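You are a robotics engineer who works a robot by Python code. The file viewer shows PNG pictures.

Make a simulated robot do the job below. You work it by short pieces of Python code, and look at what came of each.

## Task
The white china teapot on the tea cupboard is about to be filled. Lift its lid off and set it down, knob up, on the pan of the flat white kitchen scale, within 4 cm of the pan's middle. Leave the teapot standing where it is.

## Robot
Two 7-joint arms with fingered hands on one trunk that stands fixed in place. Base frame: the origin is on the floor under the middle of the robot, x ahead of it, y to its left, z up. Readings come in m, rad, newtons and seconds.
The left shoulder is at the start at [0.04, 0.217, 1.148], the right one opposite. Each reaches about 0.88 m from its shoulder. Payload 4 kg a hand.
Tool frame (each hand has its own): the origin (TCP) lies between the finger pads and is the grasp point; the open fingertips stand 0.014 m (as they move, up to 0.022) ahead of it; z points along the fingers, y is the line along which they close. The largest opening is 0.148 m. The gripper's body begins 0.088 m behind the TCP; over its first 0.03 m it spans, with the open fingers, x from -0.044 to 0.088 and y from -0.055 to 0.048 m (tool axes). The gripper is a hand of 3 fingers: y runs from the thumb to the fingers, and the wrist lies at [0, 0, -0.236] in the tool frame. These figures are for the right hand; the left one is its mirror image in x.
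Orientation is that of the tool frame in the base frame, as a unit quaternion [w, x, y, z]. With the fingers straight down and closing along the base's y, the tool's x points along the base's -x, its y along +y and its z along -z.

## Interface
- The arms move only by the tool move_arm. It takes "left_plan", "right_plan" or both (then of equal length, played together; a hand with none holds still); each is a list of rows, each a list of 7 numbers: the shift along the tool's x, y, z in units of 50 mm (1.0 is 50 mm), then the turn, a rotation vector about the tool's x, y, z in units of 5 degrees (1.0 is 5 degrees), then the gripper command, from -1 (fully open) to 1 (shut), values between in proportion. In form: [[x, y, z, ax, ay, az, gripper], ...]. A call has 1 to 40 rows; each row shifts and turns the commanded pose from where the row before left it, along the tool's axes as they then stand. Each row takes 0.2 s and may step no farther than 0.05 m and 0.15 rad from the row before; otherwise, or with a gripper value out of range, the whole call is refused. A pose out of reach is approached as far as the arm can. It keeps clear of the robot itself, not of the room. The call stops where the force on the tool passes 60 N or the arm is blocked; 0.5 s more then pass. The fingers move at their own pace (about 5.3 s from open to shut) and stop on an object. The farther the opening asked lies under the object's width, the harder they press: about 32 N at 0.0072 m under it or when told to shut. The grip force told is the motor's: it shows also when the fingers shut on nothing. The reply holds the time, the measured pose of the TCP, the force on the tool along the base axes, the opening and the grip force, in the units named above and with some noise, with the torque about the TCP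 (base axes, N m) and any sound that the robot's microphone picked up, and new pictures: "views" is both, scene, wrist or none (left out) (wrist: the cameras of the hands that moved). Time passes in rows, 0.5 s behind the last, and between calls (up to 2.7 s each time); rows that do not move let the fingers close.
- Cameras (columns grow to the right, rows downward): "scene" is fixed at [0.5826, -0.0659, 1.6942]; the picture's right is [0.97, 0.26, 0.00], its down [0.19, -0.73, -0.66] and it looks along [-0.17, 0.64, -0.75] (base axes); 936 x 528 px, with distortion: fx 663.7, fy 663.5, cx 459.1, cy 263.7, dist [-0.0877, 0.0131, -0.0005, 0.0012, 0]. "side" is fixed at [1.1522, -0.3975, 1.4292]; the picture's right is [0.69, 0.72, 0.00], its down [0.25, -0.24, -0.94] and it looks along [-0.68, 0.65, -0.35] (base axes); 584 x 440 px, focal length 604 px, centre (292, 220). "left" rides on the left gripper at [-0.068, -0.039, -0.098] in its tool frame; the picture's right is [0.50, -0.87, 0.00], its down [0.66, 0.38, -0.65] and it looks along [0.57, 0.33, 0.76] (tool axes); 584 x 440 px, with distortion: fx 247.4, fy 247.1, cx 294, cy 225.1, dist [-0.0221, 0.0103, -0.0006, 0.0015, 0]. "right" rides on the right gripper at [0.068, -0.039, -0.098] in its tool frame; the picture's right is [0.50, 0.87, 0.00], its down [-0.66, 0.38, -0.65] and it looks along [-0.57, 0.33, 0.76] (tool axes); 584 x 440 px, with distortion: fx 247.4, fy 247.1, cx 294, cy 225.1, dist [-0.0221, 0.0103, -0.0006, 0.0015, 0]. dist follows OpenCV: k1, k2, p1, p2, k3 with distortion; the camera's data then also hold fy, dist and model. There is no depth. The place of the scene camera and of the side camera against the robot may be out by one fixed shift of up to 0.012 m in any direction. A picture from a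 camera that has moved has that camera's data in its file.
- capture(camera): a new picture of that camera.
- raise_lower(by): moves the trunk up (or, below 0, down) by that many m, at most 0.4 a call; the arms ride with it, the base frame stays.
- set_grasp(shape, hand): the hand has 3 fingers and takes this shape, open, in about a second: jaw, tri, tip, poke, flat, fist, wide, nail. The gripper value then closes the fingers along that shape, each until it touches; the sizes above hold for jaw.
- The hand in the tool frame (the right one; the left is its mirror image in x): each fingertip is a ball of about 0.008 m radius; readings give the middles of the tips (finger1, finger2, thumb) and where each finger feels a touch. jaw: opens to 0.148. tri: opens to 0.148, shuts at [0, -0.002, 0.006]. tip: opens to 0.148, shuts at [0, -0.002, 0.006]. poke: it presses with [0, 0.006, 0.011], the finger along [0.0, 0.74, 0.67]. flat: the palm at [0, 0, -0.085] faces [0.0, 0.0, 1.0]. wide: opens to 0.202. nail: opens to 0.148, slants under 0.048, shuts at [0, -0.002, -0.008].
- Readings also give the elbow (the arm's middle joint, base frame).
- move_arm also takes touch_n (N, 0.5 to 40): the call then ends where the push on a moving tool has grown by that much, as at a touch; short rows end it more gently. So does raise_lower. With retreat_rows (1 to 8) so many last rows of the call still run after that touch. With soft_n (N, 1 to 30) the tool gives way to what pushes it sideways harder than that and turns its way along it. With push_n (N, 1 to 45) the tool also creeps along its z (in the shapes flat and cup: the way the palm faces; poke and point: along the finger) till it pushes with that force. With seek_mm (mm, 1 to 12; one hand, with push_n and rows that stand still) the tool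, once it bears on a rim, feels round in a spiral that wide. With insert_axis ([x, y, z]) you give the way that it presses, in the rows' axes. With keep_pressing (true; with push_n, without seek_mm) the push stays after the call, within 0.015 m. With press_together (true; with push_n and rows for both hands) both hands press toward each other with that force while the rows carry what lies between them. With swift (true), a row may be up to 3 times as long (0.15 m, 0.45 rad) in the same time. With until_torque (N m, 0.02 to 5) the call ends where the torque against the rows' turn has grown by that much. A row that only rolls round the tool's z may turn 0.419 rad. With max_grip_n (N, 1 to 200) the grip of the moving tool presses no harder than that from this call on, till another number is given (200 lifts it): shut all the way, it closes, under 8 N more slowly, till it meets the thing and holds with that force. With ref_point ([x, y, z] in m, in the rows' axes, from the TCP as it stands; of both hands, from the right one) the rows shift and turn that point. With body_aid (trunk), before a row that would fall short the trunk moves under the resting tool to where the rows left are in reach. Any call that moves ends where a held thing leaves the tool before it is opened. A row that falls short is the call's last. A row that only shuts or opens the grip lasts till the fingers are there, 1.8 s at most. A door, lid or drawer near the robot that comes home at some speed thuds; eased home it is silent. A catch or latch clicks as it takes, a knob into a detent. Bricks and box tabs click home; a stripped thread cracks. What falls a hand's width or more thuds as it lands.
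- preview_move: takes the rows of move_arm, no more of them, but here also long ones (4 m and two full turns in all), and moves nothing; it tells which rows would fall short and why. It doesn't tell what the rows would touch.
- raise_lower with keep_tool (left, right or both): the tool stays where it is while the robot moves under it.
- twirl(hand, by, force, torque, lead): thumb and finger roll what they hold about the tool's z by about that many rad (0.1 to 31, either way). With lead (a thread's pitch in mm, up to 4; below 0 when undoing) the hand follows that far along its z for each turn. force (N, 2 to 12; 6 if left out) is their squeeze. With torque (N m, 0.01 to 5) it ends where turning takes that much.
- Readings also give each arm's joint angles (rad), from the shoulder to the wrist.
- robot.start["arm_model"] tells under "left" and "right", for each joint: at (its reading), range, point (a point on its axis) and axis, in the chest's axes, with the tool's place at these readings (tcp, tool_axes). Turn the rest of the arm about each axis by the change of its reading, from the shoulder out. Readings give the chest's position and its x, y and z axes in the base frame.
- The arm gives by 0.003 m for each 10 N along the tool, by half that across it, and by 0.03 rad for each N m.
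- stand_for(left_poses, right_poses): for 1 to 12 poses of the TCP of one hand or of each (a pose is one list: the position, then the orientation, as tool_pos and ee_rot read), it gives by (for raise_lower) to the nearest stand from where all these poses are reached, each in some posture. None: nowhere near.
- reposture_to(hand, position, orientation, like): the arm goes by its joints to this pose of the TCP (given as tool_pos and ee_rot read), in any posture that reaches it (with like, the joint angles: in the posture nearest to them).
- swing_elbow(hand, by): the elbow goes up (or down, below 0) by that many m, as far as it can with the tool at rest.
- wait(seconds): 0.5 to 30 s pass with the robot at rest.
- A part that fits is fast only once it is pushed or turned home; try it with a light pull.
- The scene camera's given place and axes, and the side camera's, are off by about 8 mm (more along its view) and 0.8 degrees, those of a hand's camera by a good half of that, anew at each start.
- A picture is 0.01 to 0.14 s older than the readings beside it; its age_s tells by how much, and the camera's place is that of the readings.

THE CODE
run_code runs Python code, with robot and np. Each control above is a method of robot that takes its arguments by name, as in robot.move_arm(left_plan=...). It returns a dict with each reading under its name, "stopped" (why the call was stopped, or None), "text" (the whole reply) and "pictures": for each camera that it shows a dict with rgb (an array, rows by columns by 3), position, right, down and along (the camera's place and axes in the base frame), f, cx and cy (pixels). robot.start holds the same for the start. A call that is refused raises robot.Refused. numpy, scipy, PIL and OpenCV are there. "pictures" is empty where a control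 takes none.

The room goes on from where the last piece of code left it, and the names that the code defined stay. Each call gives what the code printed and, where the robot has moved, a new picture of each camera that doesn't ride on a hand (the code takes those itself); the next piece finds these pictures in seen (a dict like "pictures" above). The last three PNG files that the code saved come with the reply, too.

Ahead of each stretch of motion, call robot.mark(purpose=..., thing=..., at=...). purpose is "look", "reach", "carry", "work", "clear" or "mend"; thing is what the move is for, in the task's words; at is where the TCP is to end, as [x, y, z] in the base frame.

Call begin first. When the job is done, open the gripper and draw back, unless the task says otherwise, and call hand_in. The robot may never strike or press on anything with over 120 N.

Request:
begin()

```text
The code runs in /workdir/runs/start0.
time_s: 0.0
left_tool_pos: [0.164, 0.5875, 1.1378]
left_ee_rot: [0.0, 0.0, 1.0, -0.001]
left_force: [-0.2, 0.0, 0.3]
left_moment: [-0.01, 0.01, -0.01]
left_grip_width: 0.1477
left_gripper_force: 0.2
left_shape: jaw
left_fingertips: [[-0.0711, 0.0414, 0.0058], [0.071, 0.0407, 0.006], [-0.0006, -0.0821, 0.0064]]
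left_joint angles: [2.053, 0.365, 1.072, 1.806, 0.3, 2.168, 1.625]
left_elbow: [0.3257, 0.3725, 1.3142]
right_tool_pos: [0.4519, 0.0304, 1.1738]
right_ee_rot: [-0.001, 0.0, 1.0, 0.0]
right_force: [0.0, -0.2, 0.4]
right_moment: [-0.04, 0.02, -0.03]
right_grip_width: 0.1483
right_gripper_force: 0.1
right_shape: jaw
right_fingertips: [[0.0708, 0.0404, 0.0059], [-0.0708, 0.0406, 0.0066], [0.0005, -0.0816, 0.0057]]
right_joint angles: [2.122, 0.105, -1.532, 1.349, -1.834, 2.213, 2.096]
right_elbow: [0.3517, -0.2261, 1.3377]
trunk travel left (down, up): [-0.319, 0.187]
chest position: [0.0037, 0.0018, 1.1479]
chest axes: [[1.0, 0.0, -0.004], [0.0, 1.0, -0.0018], [0.004, 0.0018, 1.0]]
at 0 s; pictures: scene, side
```

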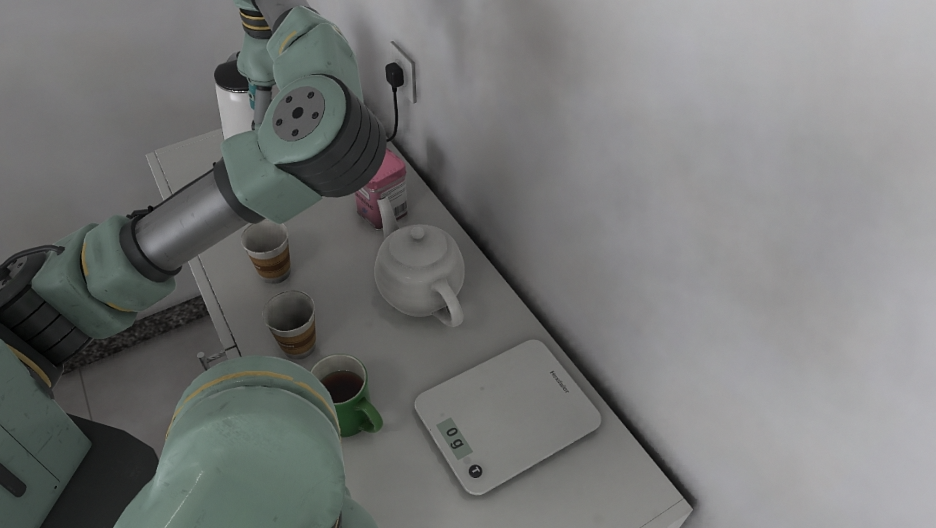

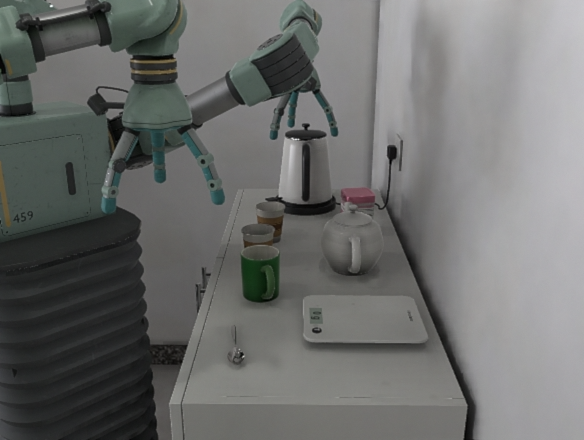

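```python
import numpy as np, cv2
from PIL import Image
print(robot.start.keys())
pics={c:robot.capture(camera=c) for c in ['scene','side','left','right']}
print(pics['scene'].keys())
P={}
for c in pics:
    p=pics[c]['pictures'][c] if 'pictures' in pics[c] else pics[c]
    P[c]=p
    print(c,{k:v for k,v in p.items() if k!='rgb'})
def crop(p,box,s,name):
    im=Image.fromarray(np.asarray(p['rgb']).astype(np.uint8)).crop(box)
    im=im.resize((im.width*s,im.height*s),Image.BICUBIC); im.save(name)
crop(P['scene'],(350,180,490,340),6,'a.png')
crop(P['side'],(300,180,400,290),8,'b.png')
Image.fromarray(np.hstack([P['left']['rgb'],P['right']['rgb']]).astype(np.uint8)).save('c.png')
print(robot.start['arm_model'])
```

```text
dict_keys(['stopped', 'text', 'time_s', 'left_tool_pos', 'left_ee_rot', 'left_force', 'left_moment', 'left_grip_width', 'left_gripper_force', 'left_shape', 'left_fingertips', 'left_joint angles', 'left_elbow', 'right_tool_pos', 'right_ee_rot', 'right_force', 'right_moment', 'right_grip_width', 'right_gripper_force', 'right_shape', 'right_fingertips', 'right_joint angles', 'right_elbow', 'trunk travel left (down, up)', 'chest position', 'chest axes', 'pictures', 'arm_model'])
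dict_keys(['stopped', 'text', 'taken', 'pictures'])
scene {'position': array([ 0.5826, -0.0659,  1.6942]), 'right': array([0.9667, 0.2559, 0.    ]), 'down': array([ 0.1927, -0.728 , -0.658 ]), 'along': array([-0.1684,  0.6361, -0.753 ]), 'f': 663.7, 'cx': 459.1, 'cy': 263.7, 'fy': 663.5, 'dist': array([-0.0877,  0.0131, -0.0005,  0.0012,  0.    ]), 'model': 'radial', 'age_s': 0.044}
side {'position': array([ 1.1522, -0.3975,  1.4292]), 'right': array([0.6933, 0.7206, 0.    ]), 'down': array([ 0.2493, -0.2399, -0.9382]), 'along': array([-0.6761,  0.6505, -0.346 ]), 'f': 604.4, 'cx': 292.0, 'cy': 220.0, 'age_s': 0.047}
left {'position': array([0.2334, 0.5479, 1.2371]), 'right': array([-5.006e-01, -8.657e-01,  4.000e-04]), 'down': array([-0.654 ,  0.3785,  0.655 ]), 'along': array([-0.5672,  0.3276, -0.7556]), 'f': 247.4, 'cx': 294.0, 'cy': 225.1, 'fy': 247.1, 'dist': array([-0.0221,  0.0103, -0.0006,  0.0015,  0.    ]), 'model': 'radial', 'age_s': 0.019}
right {'position': array([ 0.3837, -0.0102,  1.2707]), 'right': array([-4.995e-01,  8.663e-01,  4.000e-04]), 'down': array([0.6555, 0.3776, 0.6541]), 'along': array([ 0.5665,  0.327 , -0.7565]), 'f': 247.4, 'cx': 294.0, 'cy': 225.1, 'fy': 247.1, 'dist': array([-0.0221,  0.0103, -0.0006,  0.0015,  0.    ]), 'model': 'radial', 'age_s': 0.027}
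{'left': {'at': [2.05303, 0.36495, 1.07181, 1.80711, 0.30089, 2.16718, 1.62455], 'range': [[-1.15192, 2.96706], [-0.40143, 2.56563], [-2.56563, 2.56563], [0.03491, 2.51327], [-2.86234, 2.86234], [-2.86234, 2.86234], [-3.00197, 3.00197]], 'point': [[0.0354, 0.1443, 0.0012], [0.0354, 0.2144, 0.0014], [0.1259, 0.2535, 0.0493], [0.322, 0.3692, 0.1694], [0.2822, 0.4488, 0.199], [0.1537, 0.5835, 0.2308], [0.1541, 0.5837, 0.1758]], 'axis': [[0.0, -1.0, -0.0018], [-0.4672, -0.0016, 0.8841], [-0.8259, -0.3561, -0.4371], [-0.2592, -0.4486, 0.8553], [0.6801, -0.7135, -0.1681], [-0.0502, -0.866, 0.4975], [-0.007, -0.0027, 1.0]], 'slides': [False, False, False, False, False, False, False], 'tcp': [0.1554, 0.5842, -0.0049], 'tool_axes': [[-1.0, 0.0002, -0.007], [0.0001, 1.0, 0.0027], [0.007, 0.0027, -1.0]]}, 'right': {'at': [2.1218, 0.10455, -1.53153, 1.34879, -1.83486, 2.21255, 2.09527], 'range': [[-1.15192, 2.96706], [-0.40143, 2.56563], [-2.56563, 2.56563], [0.03491, 2.51327], [-2.86234, 2.86234], [-2.86234, 2.86234], [-3.00197, 3.00197]], 'point': [[0.0354, -0.1485, 0.0007], [0.0354, -0.2187, 0.0006], [0.128, -0.2302, 0.058], [0.3462, -0.2273, 0.1946], [0.393, -0.1529, 0.2275], [0.4407, 0.0258, 0.2659], [0.441, 0.026, 0.2109]], 'axis': [[0.0, -1.0, -0.0018], [0.527, 0.0016, -0.8499], [0.8452, -0.1054, 0.5239], [-0.5301, -0.0406, 0.847], [0.2525, 0.946, 0.2033], [-0.4305, 0.7512, -0.5003], [0.0061, 0.0033, -1.0]], 'slides': [False, False, False, False, False, False, False], 'tcp': [0.4421, 0.0266, 0.0302], 'tool_axes': [[-1.0, 0.0001, -0.0061], [0.0001, 1.0, 0.0033], [0.0061, 0.0033, -1.0]]}}
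at 0 s; pictures: a.png, b.png, c.png
```

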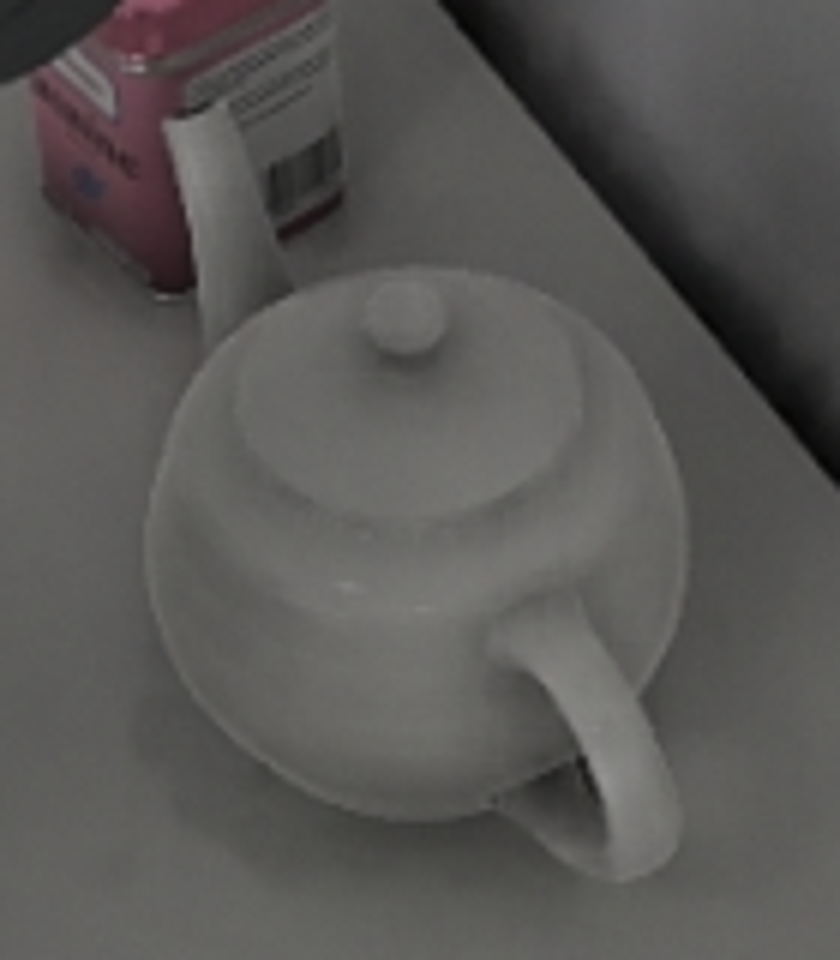

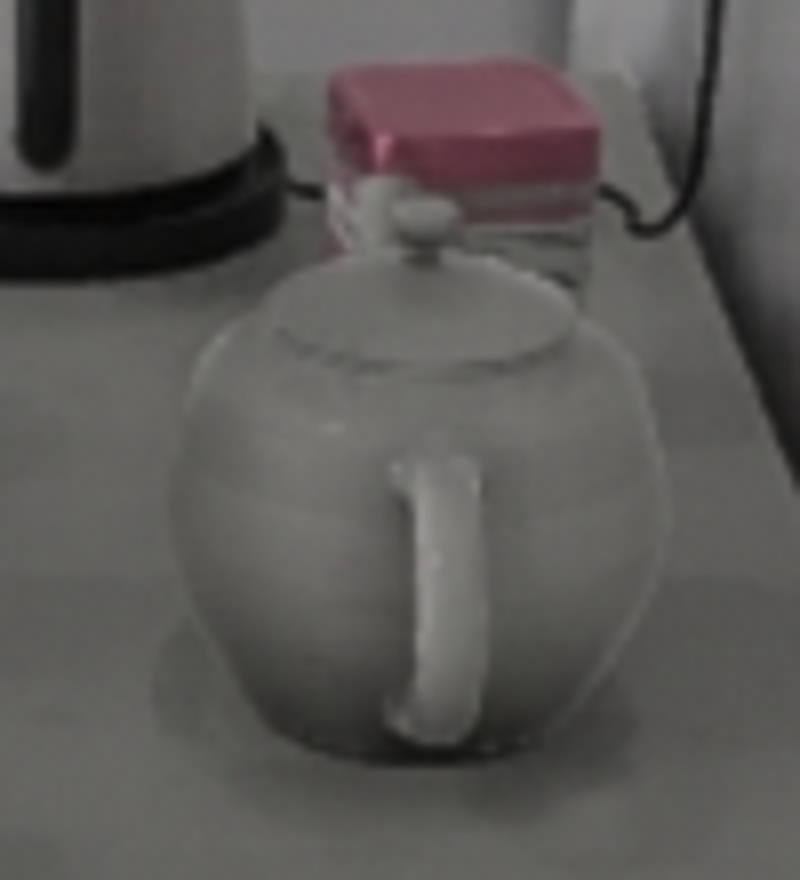

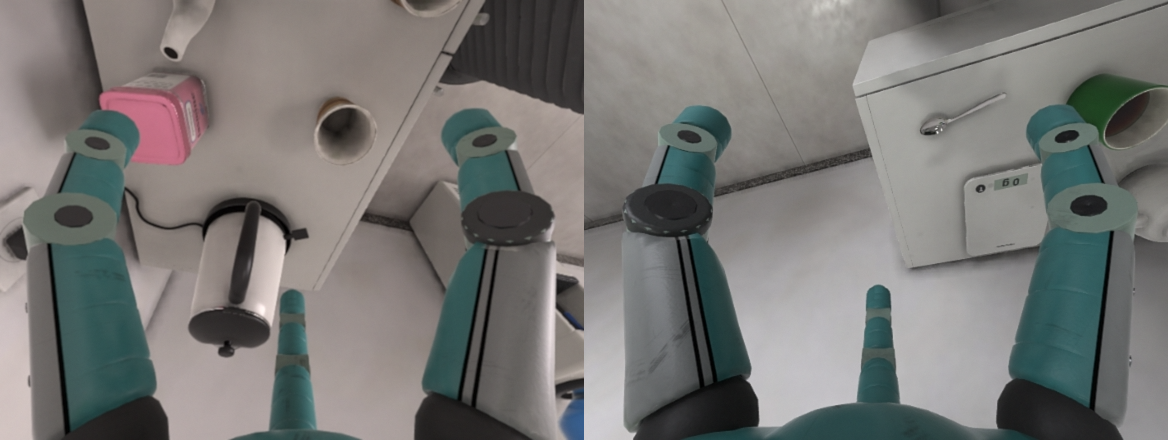

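```python
def ray(p,u,v):
    K=np.array([[p['f'],0,p['cx']],[0,p.get('fy',p['f']),p['cy']],[0,0,1.]])
    d=np.array(p.get('dist',np.zeros(5)),float)
    x,y=cv2.undistortPoints(np.array([[[u,v]]],float),K,d)[0,0]
    r=np.array(p['right'])*x+np.array(p['down'])*y+np.array(p['along'])
    return np.array(p['position']),r/np.linalg.norm(r)
def tri(*rs):
    A=np.zeros((3,3));b=np.zeros(3)
    for o,d in rs:
        M=np.eye(3)-np.outer(d,d);A+=M;b+=M@o
    x=np.linalg.solve(A,b)
    return x,[round(float(np.linalg.norm(np.cross(x-o,d))),4) for o,d in rs]
def onz(p,u,v,z):
    o,d=ray(p,u,v);return o+d*(z-o[2])/d[2]
def proj(p,X):
    X=np.atleast_2d(X)-p['position']
    c=np.stack([X@p['right'],X@p['down'],X@p['along']],1)
    K=np.array([[p['f'],0,p['cx']],[0,p.get('fy',p['f']),p['cy']],[0,0,1.]])
    return cv2.projectPoints(c,np.zeros(3),np.zeros(3),K,np.array(p.get('dist',np.zeros(5)),float))[0][:,0]
np.set_printoptions(precision=4,suppress=True)
print('knob',tri(ray(P['scene'],417.5,232.8),ray(P['side'],353.2,207.5)))
crop(P['scene'],(400,325,620,510),5,'a.png')
crop(P['side'],(290,280,440,360),7,'b.png')
crop(P['right'],(260,40,584,300),3,'c.png')
```

```text
knob (array([0.3537, 0.5577, 1.0027]), [0.0023, 0.0023])
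at 0 s; pictures: a.png, b.png, c.png
```

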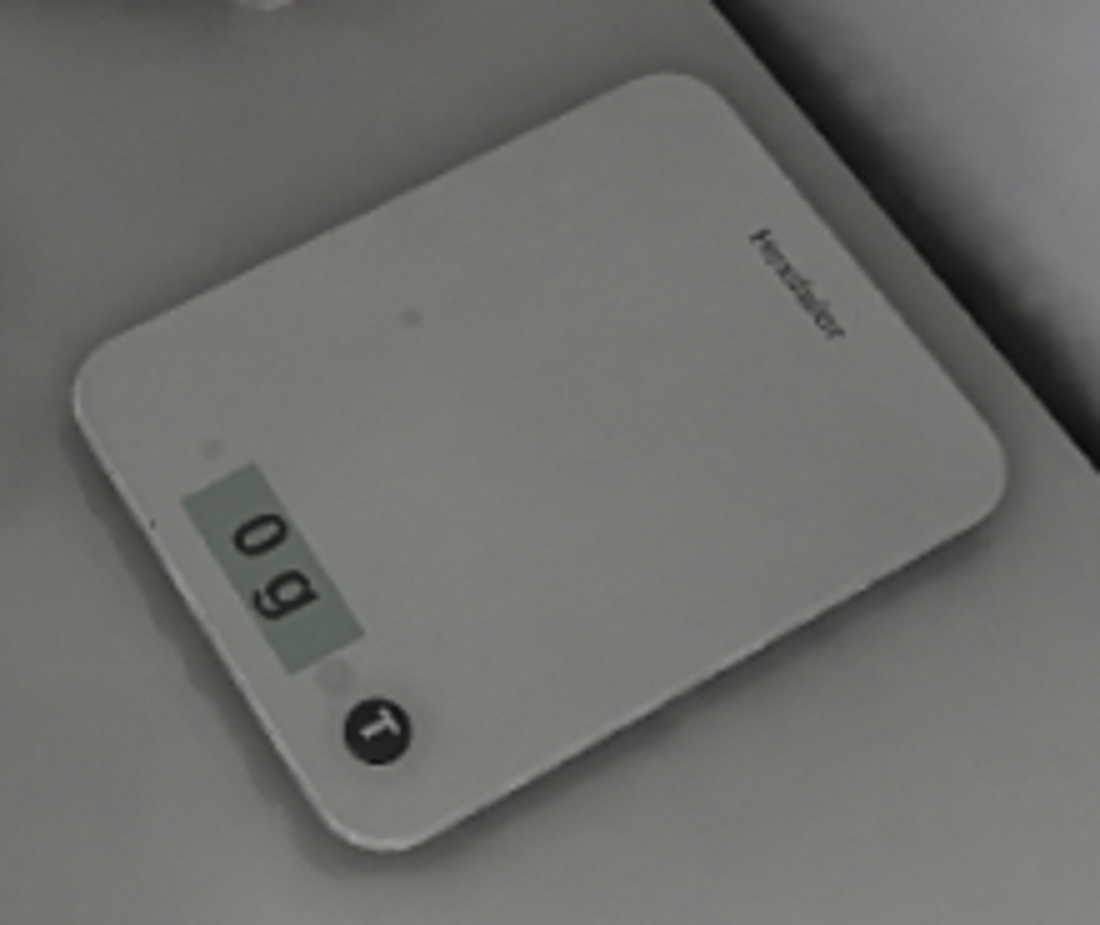

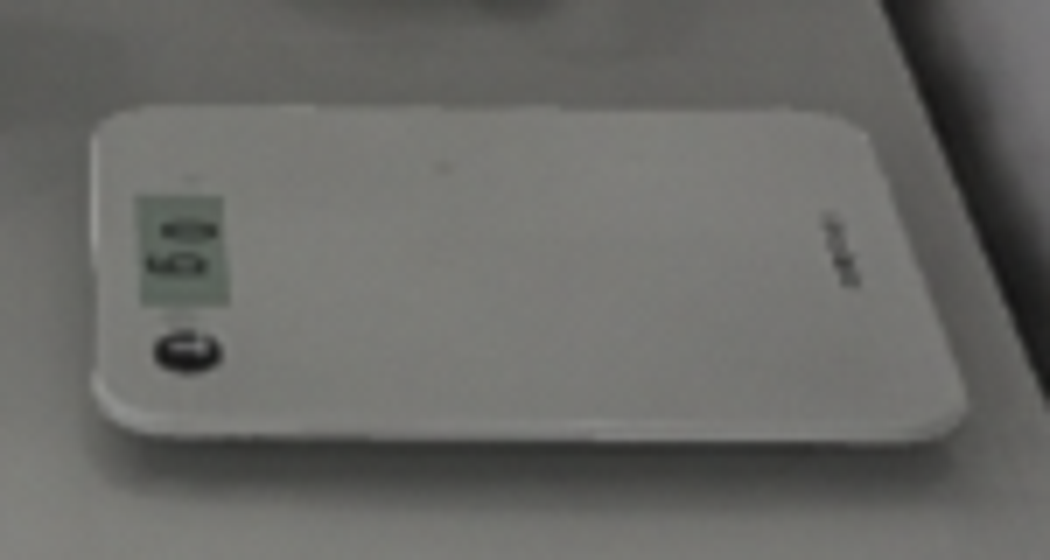

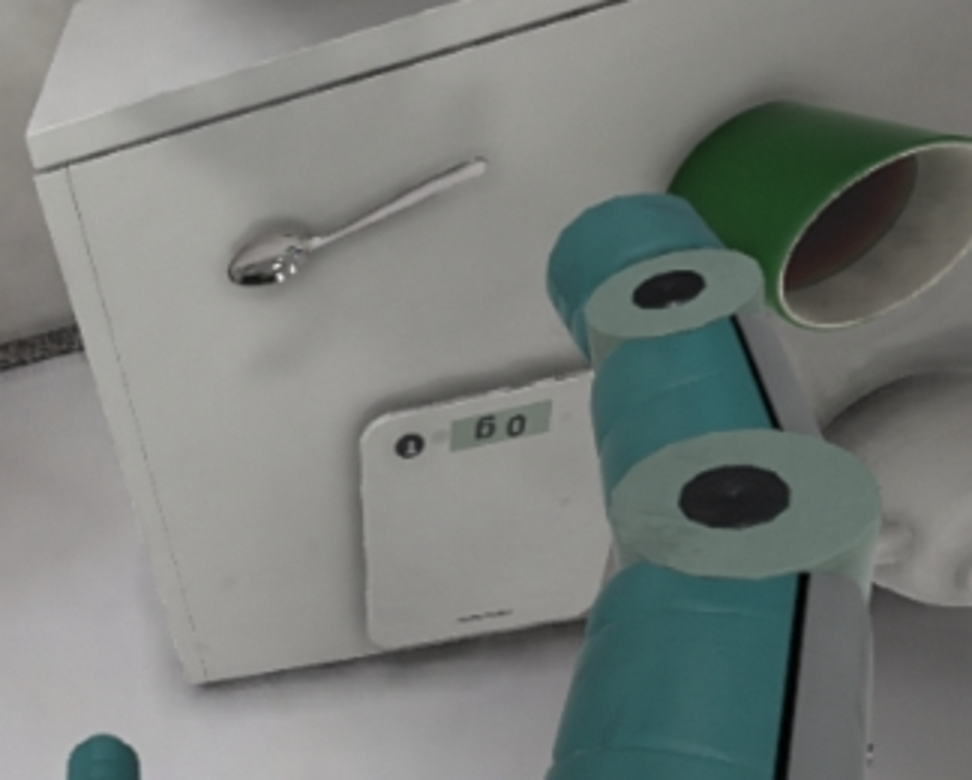

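```python
S=lambda x,y:ray(P['scene'],400+x/5-.5,325+y/5-.5)
D=lambda x,y:ray(P['side'],290+x/7-.5,280+y/7-.5)
R_=lambda x,y:ray(P['right'],260+x/3-.5,40+y/3-.5)
F={'T':((378,732),(188,352),(409,446)),
 'd1':((181,497),(136,196),(552,399)),
 'd2':((254,462),(223,196),(549,430)),
 'd3':((365,633),(231,305),(450,452)),
 'd4':((292,676),(141,306),(451,421)),
 'logo':((797,284),(840,250),(485,616)),
 'speck':((409,318),(443,168),(566,501))}
for k,(a,b,c) in F.items():
    print(k,tri(S(*a),D(*b),R_(*c)),'| sd',tri(S(*a),D(*b)),'| dr',tri(R_(*c),D(*b))[0],'| sr',tri(R_(*c),S(*a))[0])
# the left cam: spout tip
crop(P['left'],(80,0,400,200),3,'a.png')
crop(P['scene'],(220,130,480,400),4,'b.png')
crop(P['side'],(220,110,420,310),5,'c.png')
```

```text
T (array([0.5077, 0.2841, 0.8747]), [0.0038, 0.0019, 0.0032]) | sd (array([0.5099, 0.2829, 0.8786]), [0.0021, 0.0021]) | dr [0.506  0.2825 0.875 ] | sr [0.5097 0.2924 0.8597]
d1 (array([0.4397, 0.3353, 0.8738]), [0.0042, 0.0022, 0.003]) | sd (array([0.4415, 0.3346, 0.877 ]), [0.0028, 0.0028]) | dr [0.4386 0.3326 0.8746] | sr [0.4401 0.3463 0.8576]
d2 (array([0.4557, 0.352 , 0.8734]), [0.0038, 0.0019, 0.0031]) | sd (array([0.4582, 0.3503, 0.8774]), [0.0022, 0.0022]) | dr [0.4541 0.3503 0.8737] | sr [0.4564 0.3623 0.8581]
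d3 (array([0.4978, 0.3104, 0.8738]), [0.0036, 0.0018, 0.0029]) | sd (array([0.4998, 0.3094, 0.8773]), [0.0021, 0.0021]) | dr [0.4964 0.3087 0.8742] | sr [0.4995 0.3189 0.8598]
d4 (array([0.4818, 0.2938, 0.8735]), [0.004, 0.0019, 0.003]) | sd (array([0.4842, 0.2925, 0.8774]), [0.0023, 0.0023]) | dr [0.4801 0.2922 0.8739] | sr [0.4833 0.303  0.8578]
logo (array([0.5906, 0.4466, 0.8739]), [0.0034, 0.002, 0.003]) | sd (array([0.5929, 0.4435, 0.8788]), [0.0015, 0.0015]) | dr [0.5887 0.446  0.8738] | sr [0.5936 0.4555 0.8626]
speck (array([0.4865, 0.4074, 0.8734]), [0.0033, 0.0017, 0.0026]) | sd (array([0.4886, 0.4055, 0.8771]), [0.0019, 0.0019]) | dr [0.485  0.4061 0.8736] | sr [0.4877 0.4164 0.8616]
at 0 s; pictures: a.png, b.png, c.png
```

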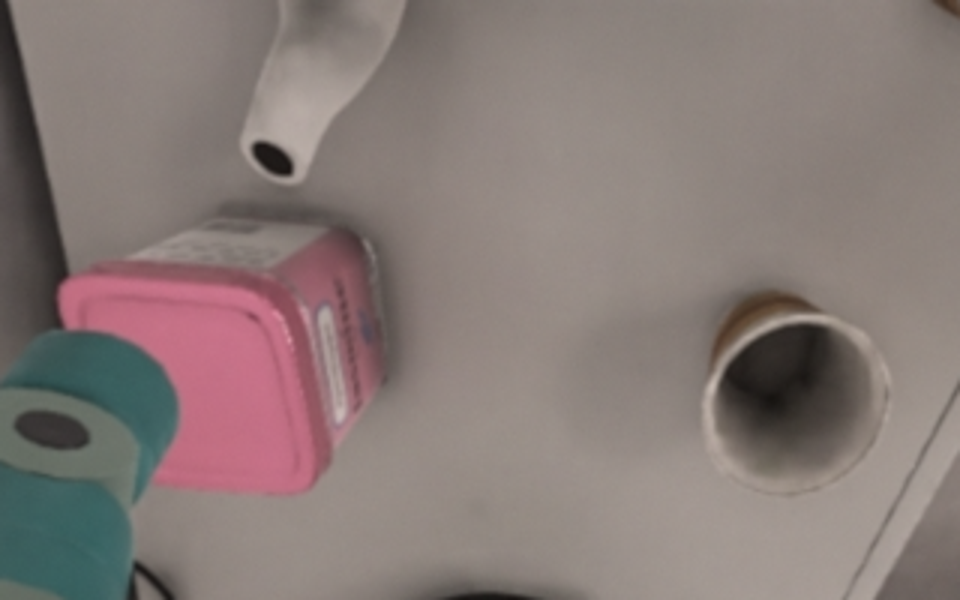

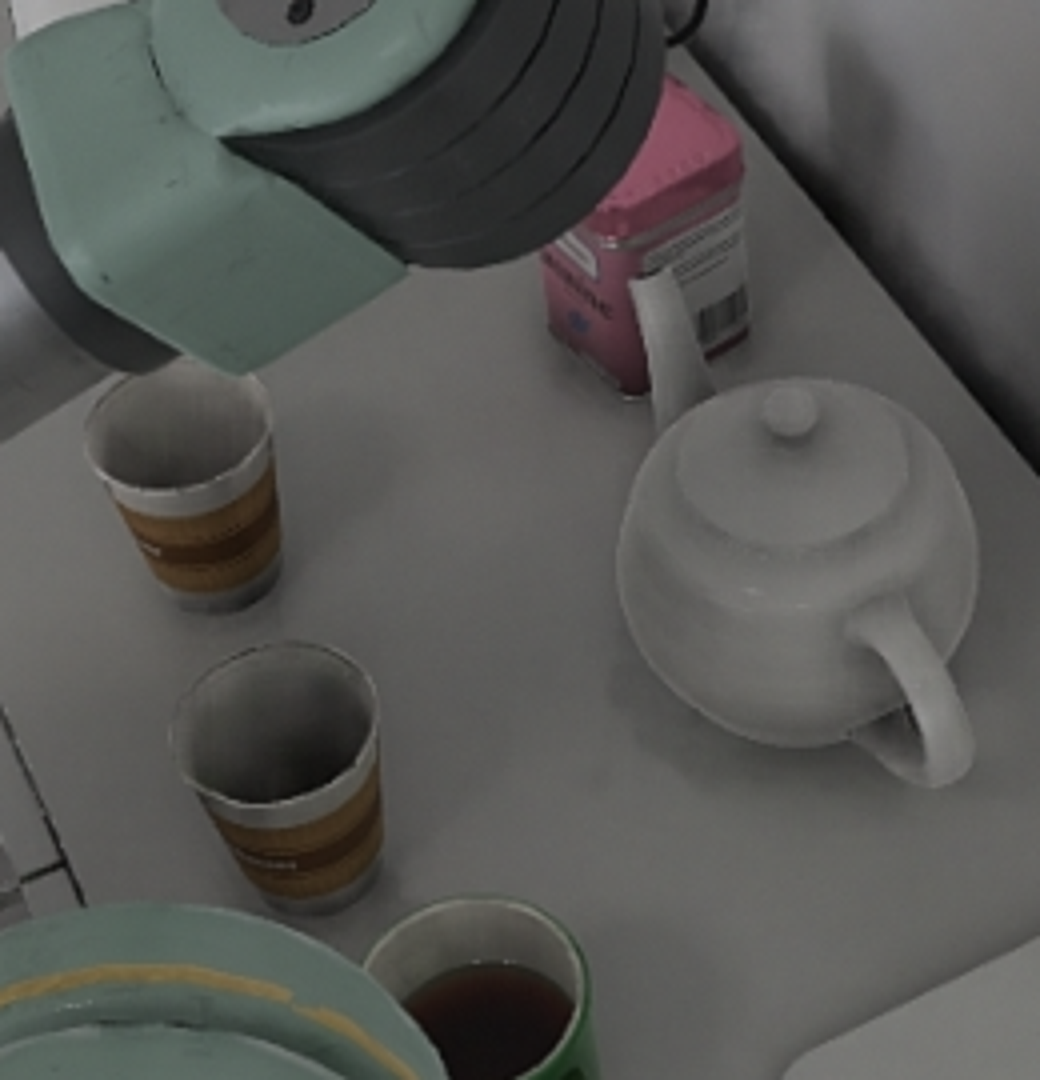

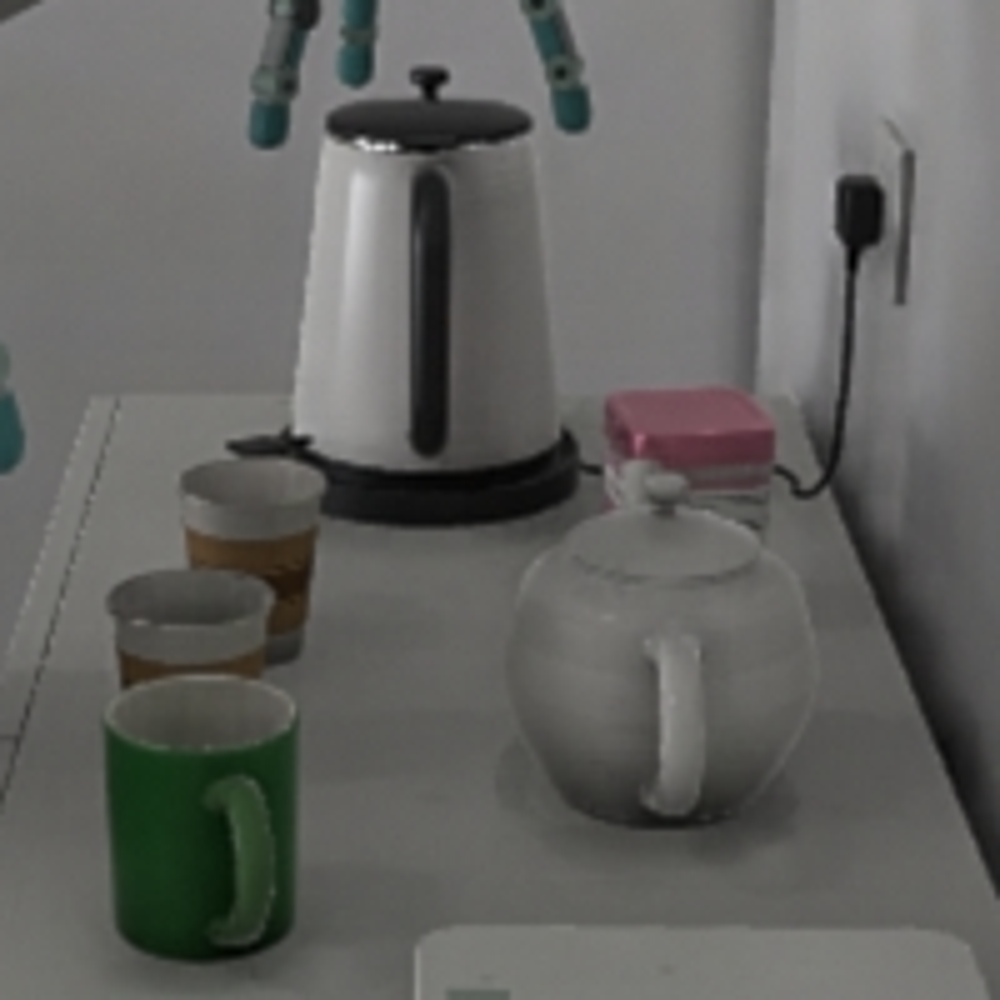

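```python
from scipy.spatial.transform import Rotation as Rot
def line(a,b): return np.cross([*a,1],[*b,1])
def inter(l,m):
    x=np.cross(l,m);return x[:2]/x[2]
e=[line((110,340),(630,78)),line((715,92),(990,425)),line((980,518),(425,843)),line((330,822),(82,435))]
cs=[inter(e[i],e[(i+1)%4]) for i in range(4)]
def hit(r,z): o,d=r; return o+d*(z-o[2])/d[2]
C=np.array([hit(S(*c),0.874) for c in cs]);print(C,C.mean(0),np.linalg.norm(C-np.roll(C,1,0),axis=1))
e=[line((150,105),(800,110)),line((868,135),(965,390)),line((900,432),(150,424)),line((97,370),(93,140))]
cs=[inter(e[i],e[(i+1)%4]) for i in range(4)]
C2=np.array([hit(D(*c),0.874) for c in cs]);print(C2,C2.mean(0))
print('back corner',tri(ray(P['scene'],692,509),ray(P['side'],467,404),R_(192,686)))
w1=onz(P['scene'],692,509,0.855);w2=onz(P['scene'],423,180,0.855)
t=(w2-w1)/np.linalg.norm(w2-w1);n=np.array([t[1],-t[0],0]);print(w1,w2,n)
knob=np.array([0.352,0.559,1.0])
print('wall dist knob',(w1-knob)@n,'scale',(w1-C.mean(0))@n)
def Rq(q): return Rot.from_quat([q[1],q[2],q[3],q[0]])
st=robot.start
for h in ['left','right']:
    T=np.array(st[h+'_tool_pos'])+Rq(st[h+'_ee_rot']).apply(st[h+'_fingertips'])
    print(h,T,proj(P['side'],T))
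print('spout',tri(ray(P['left'],80+272/3-.5,158/3-.5),ray(P['scene'],350+195/6-.5,180+110/6-.5)))
def rows_to(p0,R0,way,g):
    """way: list of (pos,R); g: list of grip values -> rows"""
    rows=[];p=np.array(p0,float);R=R0
    for (q,Rn),gi in zip(way,g):
        d=R.inv().apply(np.array(q)-p)/0.05
        a=np.degrees((R.inv()*Rn).as_rotvec())/5
        rows.append([*map(float,d),*map(float,a),float(gi)]);p=np.array(q,float);R=Rn
    return rows
R0=Rq(st['left_ee_rot']);p0=np.array(st['left_tool_pos'])
Rd=Rq([0,0,1,0])
for yaw1,yaw2 in [(0,0),(0,-30),(-15,-45)]:
    Ra=Rot.from_euler('z',yaw1,degrees=True)*Rd;Rb=Rot.from_euler('z',yaw2,degrees=True)*Rd
    way=[([0.352,0.559,1.07],Ra),([0.352,0.559,1.005],Ra),([0.352,0.559,1.07],Ra),([0.525,0.38,1.03],Rb),([0.525,0.38,0.91],Rb),([0.525,0.38,1.03],Rb)]
    print(robot.preview_move(left_plan=rows_to(p0,R0,way,[0]*6))['text'])
crop(P['side'],(90,80,350,230),4,'a.png')
```

```text
[[0.5471 0.5191 0.874 ]
 [0.6685 0.4017 0.874 ]
 [0.517  0.248  0.874 ]
 [0.3946 0.3653 0.874 ]] [0.5318 0.3835 0.874 ] [0.2166 0.1688 0.2158 0.1696]
[[0.5438 0.5188 0.874 ]
 [0.6658 0.3989 0.874 ]
 [0.5123 0.2456 0.874 ]
 [0.3906 0.3648 0.874 ]] [0.5281 0.382  0.874 ]
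back corner (array([0.7906, 0.3139, 0.8544]), [0.0026, 0.0026, 0.0031])
[0.793  0.3131 0.855 ] [0.2751 0.8288 0.855 ] [0.7056 0.7086 0.    ]
wall dist knob 0.13690167323118466 scale 0.13438036076629215
left [[0.2351 0.6289 1.1319]
 [0.093  0.6282 1.1317]
 [0.1646 0.5054 1.1316]] [[337.1113 134.8311]
 [293.9387 126.0524]
 [276.8313 138.301 ]]
right [[ 0.3811  0.0708  1.168 ]
 [ 0.5227  0.071   1.1671]
 [ 0.4514 -0.0512  1.1681]] [[161.9604 180.7124]
 [219.2426 202.7827]
 [111.0623 210.1797]]
spout (array([0.2651, 0.6577, 0.9638]), [0.0026, 0.0026])
every row is in reach
left fingertips at the last pose, as now bent (base frame): [[0.595, 0.421, 1.026], [0.453, 0.421, 1.026], [0.524, 0.298, 1.026]]
every row is in reach
left fingertips at the last pose, as now bent (base frame): [[0.606, 0.38, 1.026], [0.483, 0.451, 1.026], [0.483, 0.309, 1.026]]
every row is in reach
left fingertips at the last pose, as now bent (base frame): [[0.603, 0.359, 1.026], [0.503, 0.459, 1.026], [0.466, 0.322, 1.026]]
at 0 s; pictures: scene, side, a.png
```

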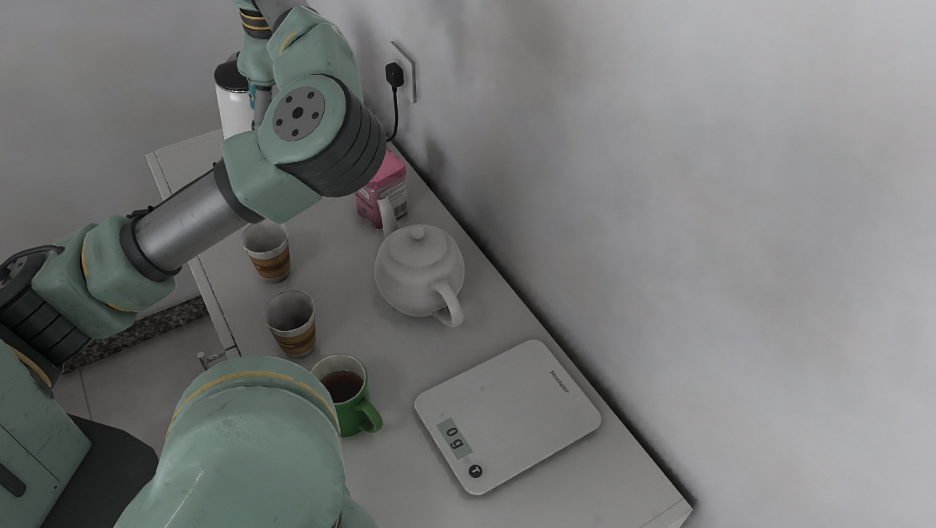

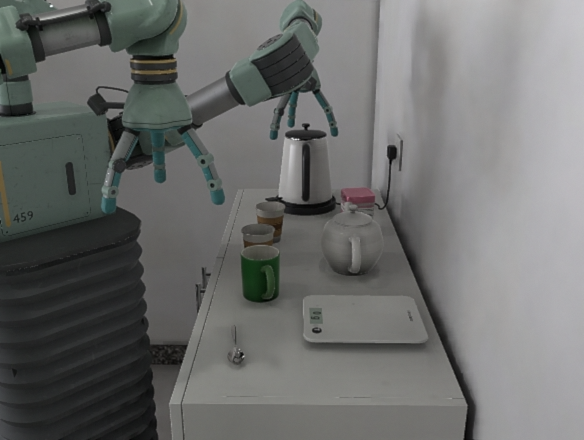

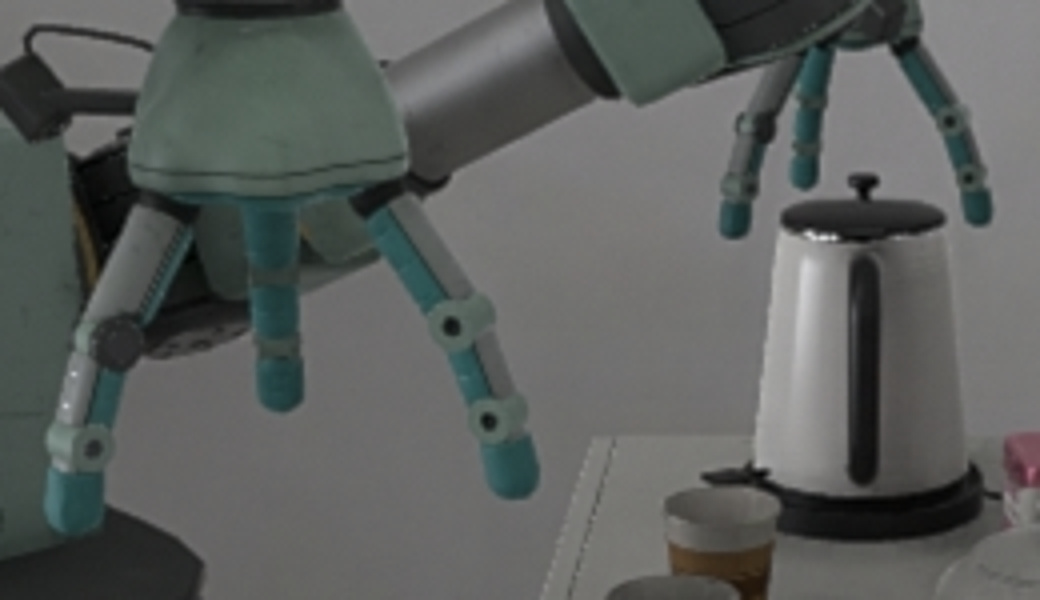

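```python
def gval(w): return 1-2*w/0.148
def ease(n): 
    s=np.arange(1,n+1)/n; return 0.5-0.5*np.cos(np.pi*s)
def bez(pts,s):
    pts=[np.array(p,float) for p in pts]
    while len(pts)>1: pts=[a*(1-s)+b*s for a,b in zip(pts,pts[1:])]
    return pts[0]
hover=np.array([0.353,0.562,1.055])
way=[(bez([p0,[0.345,0.563,1.135],hover],s),Rd) for s in ease(14)]
rows=rows_to(p0,R0,way,[gval(0.048)]*14)
print(robot.preview_move(left_plan=rows)['text'])
robot.mark(purpose='reach',thing='teapot lid',at=[0.353,0.562,1.003])
r1=robot.move_arm(left_plan=rows,views='both');print(r1['text'])
def cap(c): return robot.capture(camera=c)['pictures'][c]
Q={c:cap(c) for c in ['scene','side','left']}
crop(Q['left'],(0,0,584,440),2,'a.png')
crop(Q['side'],(300,140,410,250),8,'b.png')
crop(Q['scene'],(350,150,490,290),6,'c.png')
```

```text
every row is in reach
left fingertips at the last pose, as now bent (base frame): [[0.423, 0.603, 1.051], [0.281, 0.603, 1.051], [0.352, 0.48, 1.051]]
time_s: 4.0
left_tool_pos: [0.3523, 0.5628, 1.0562]
left_ee_rot: [0.0, 0.0, 1.0, -0.001]
left_force: [0.7, -0.3, 0.2]
left_moment: [0.0, -0.03, -0.02]
left_grip_width: 0.0475
left_gripper_force: 0.0
left_shape: jaw
left_fingertips: [[-0.0276, 0.0158, 0.0062], [0.0278, 0.016, 0.0064], [-0.0004, -0.0319, 0.0056]]
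left_joint angles: [1.688, 0.161, 1.206, 1.651, 0.475, 2.452, 1.906]
left_elbow: [0.3913, 0.3047, 1.1995]
right_tool_pos: [0.4516, 0.0301, 1.1737]
right_ee_rot: [-0.002, 0.0, 1.0, -0.001]
right_force: [0.1, -0.2, -0.7]
right_moment: [0.0, 0.01, -0.01]
right_grip_width: 0.1483
right_gripper_force: 0.0
right_shape: jaw
right_fingertips: [[0.0708, 0.0404, 0.0059], [-0.0708, 0.0406, 0.0066], [0.0005, -0.0816, 0.0057]]
right_joint angles: [2.122, 0.105, -1.531, 1.351, -1.834, 2.215, 2.096]
right_elbow: [0.3519, -0.2264, 1.3411]
left joints allow a turn about the tool's z of: [6.283, -1.396]
trunk travel left (down, up): [-0.319, 0.187]
chest position: [0.0051, 0.002, 1.1461]
chest axes: [[1.0, 0.0, -0.0046], [0.0, 1.0, -0.0015], [0.0046, 0.0015, 1.0]]
at 4 s; pictures: scene, side, a.png, b.png, c.png
```

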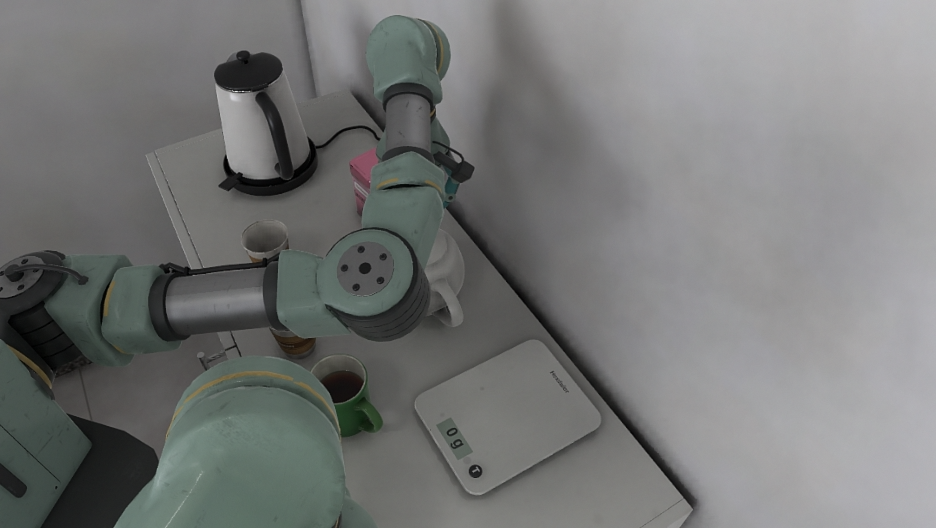

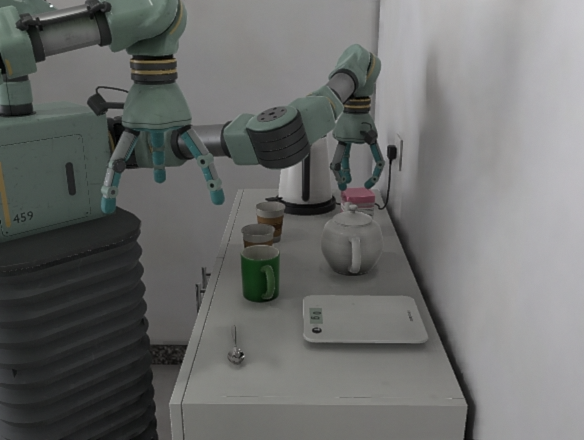

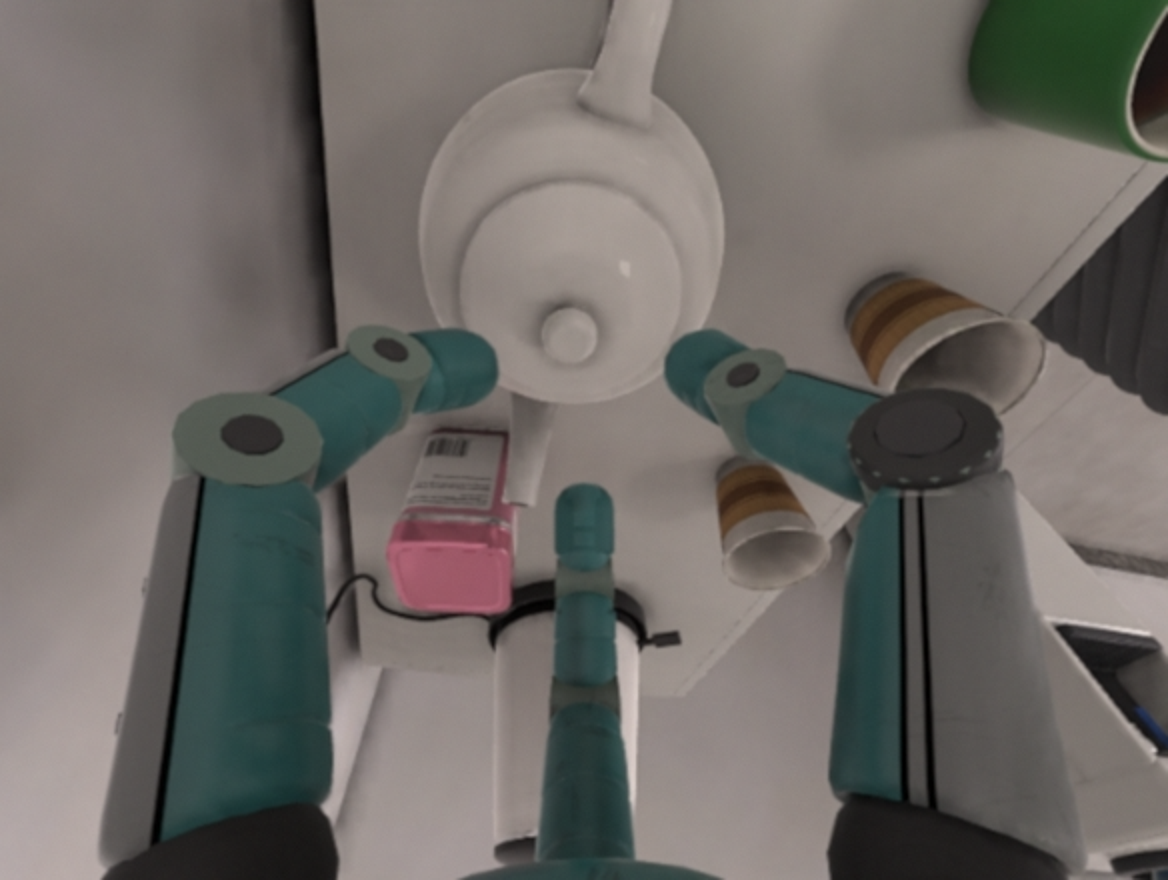

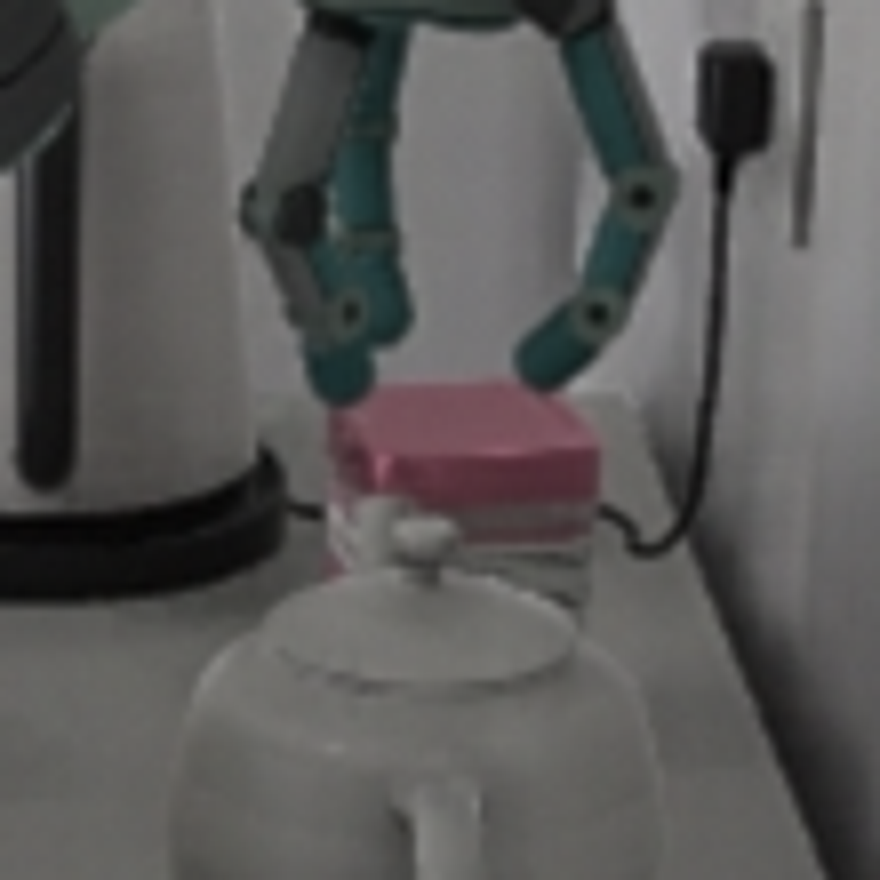

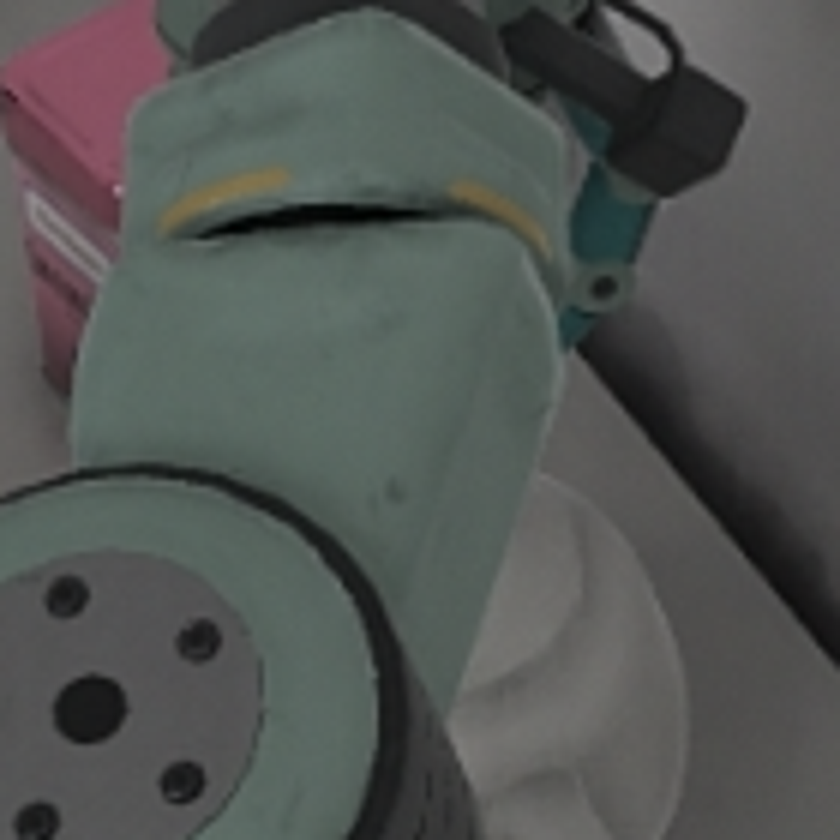

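```python
def tips(r): return np.array(r['left_tool_pos'])+Rq(r['left_ee_rot']).apply(r['left_fingertips'])
T=tips(r1);print(T)
ps=proj(Q['side'],T);ph=proj(Q['left'],T)
os_=np.array([(542,364),(386,320),(343,378)])/8+[300-.5,140-.5]
oh=np.array([(464,364),(584,509),(698,366)])/2-.5
print(ps-os_,ph-oh)
ds=(ps-os_).mean(0);dh=(ph-oh).mean(0)
ks=np.array([426,540])/8+[300-.5,140-.5];kh=np.array([569,335])/2-.5
print(Q['left']['position'])
print(tri(ray(Q['side'],*(ks+ds)),ray(Q['left'],*(kh+dh))))
print(tri(ray(Q['side'],*(ks+ds)),ray(Q['left'],*(kh))))
print(tri(ray(Q['side'],*(ks+ds)),ray(Q['left'],*(kh+dh)),ray(P['scene'],417,232.3)))
crop(Q['left'],(200,80,380,280),6,'a.png')
# average several side frames
fr=np.mean([cap('side')['rgb'].astype(float) for i in range(6)],0)
im=Image.fromarray(np.clip(fr*1.7,0,255).astype(np.uint8)).crop((325,170,385,235)).resize((960,1040),Image.LANCZOS);im.save('b.png')
```

```text
[[0.3799 0.5786 1.05  ]
 [0.3245 0.5788 1.0498]
 [0.3527 0.5309 1.0507]]
[[3.5344 1.7366]
 [3.3551 1.9497]
 [3.9806 1.5508]] [[ 4.8085  2.3748]
 [ 1.4387 -2.9043]
 [ 0.6514  1.3949]]
[0.4211 0.5226 1.1543]
(array([0.3512, 0.5686, 0.9955]), [0.0002, 0.0002])
(array([0.3513, 0.5695, 0.9951]), [0.001, 0.001])
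(array([0.3512, 0.5684, 0.9952]), [0.0003, 0.0004, 0.0005])
at 4 s; pictures: a.png, b.png
```

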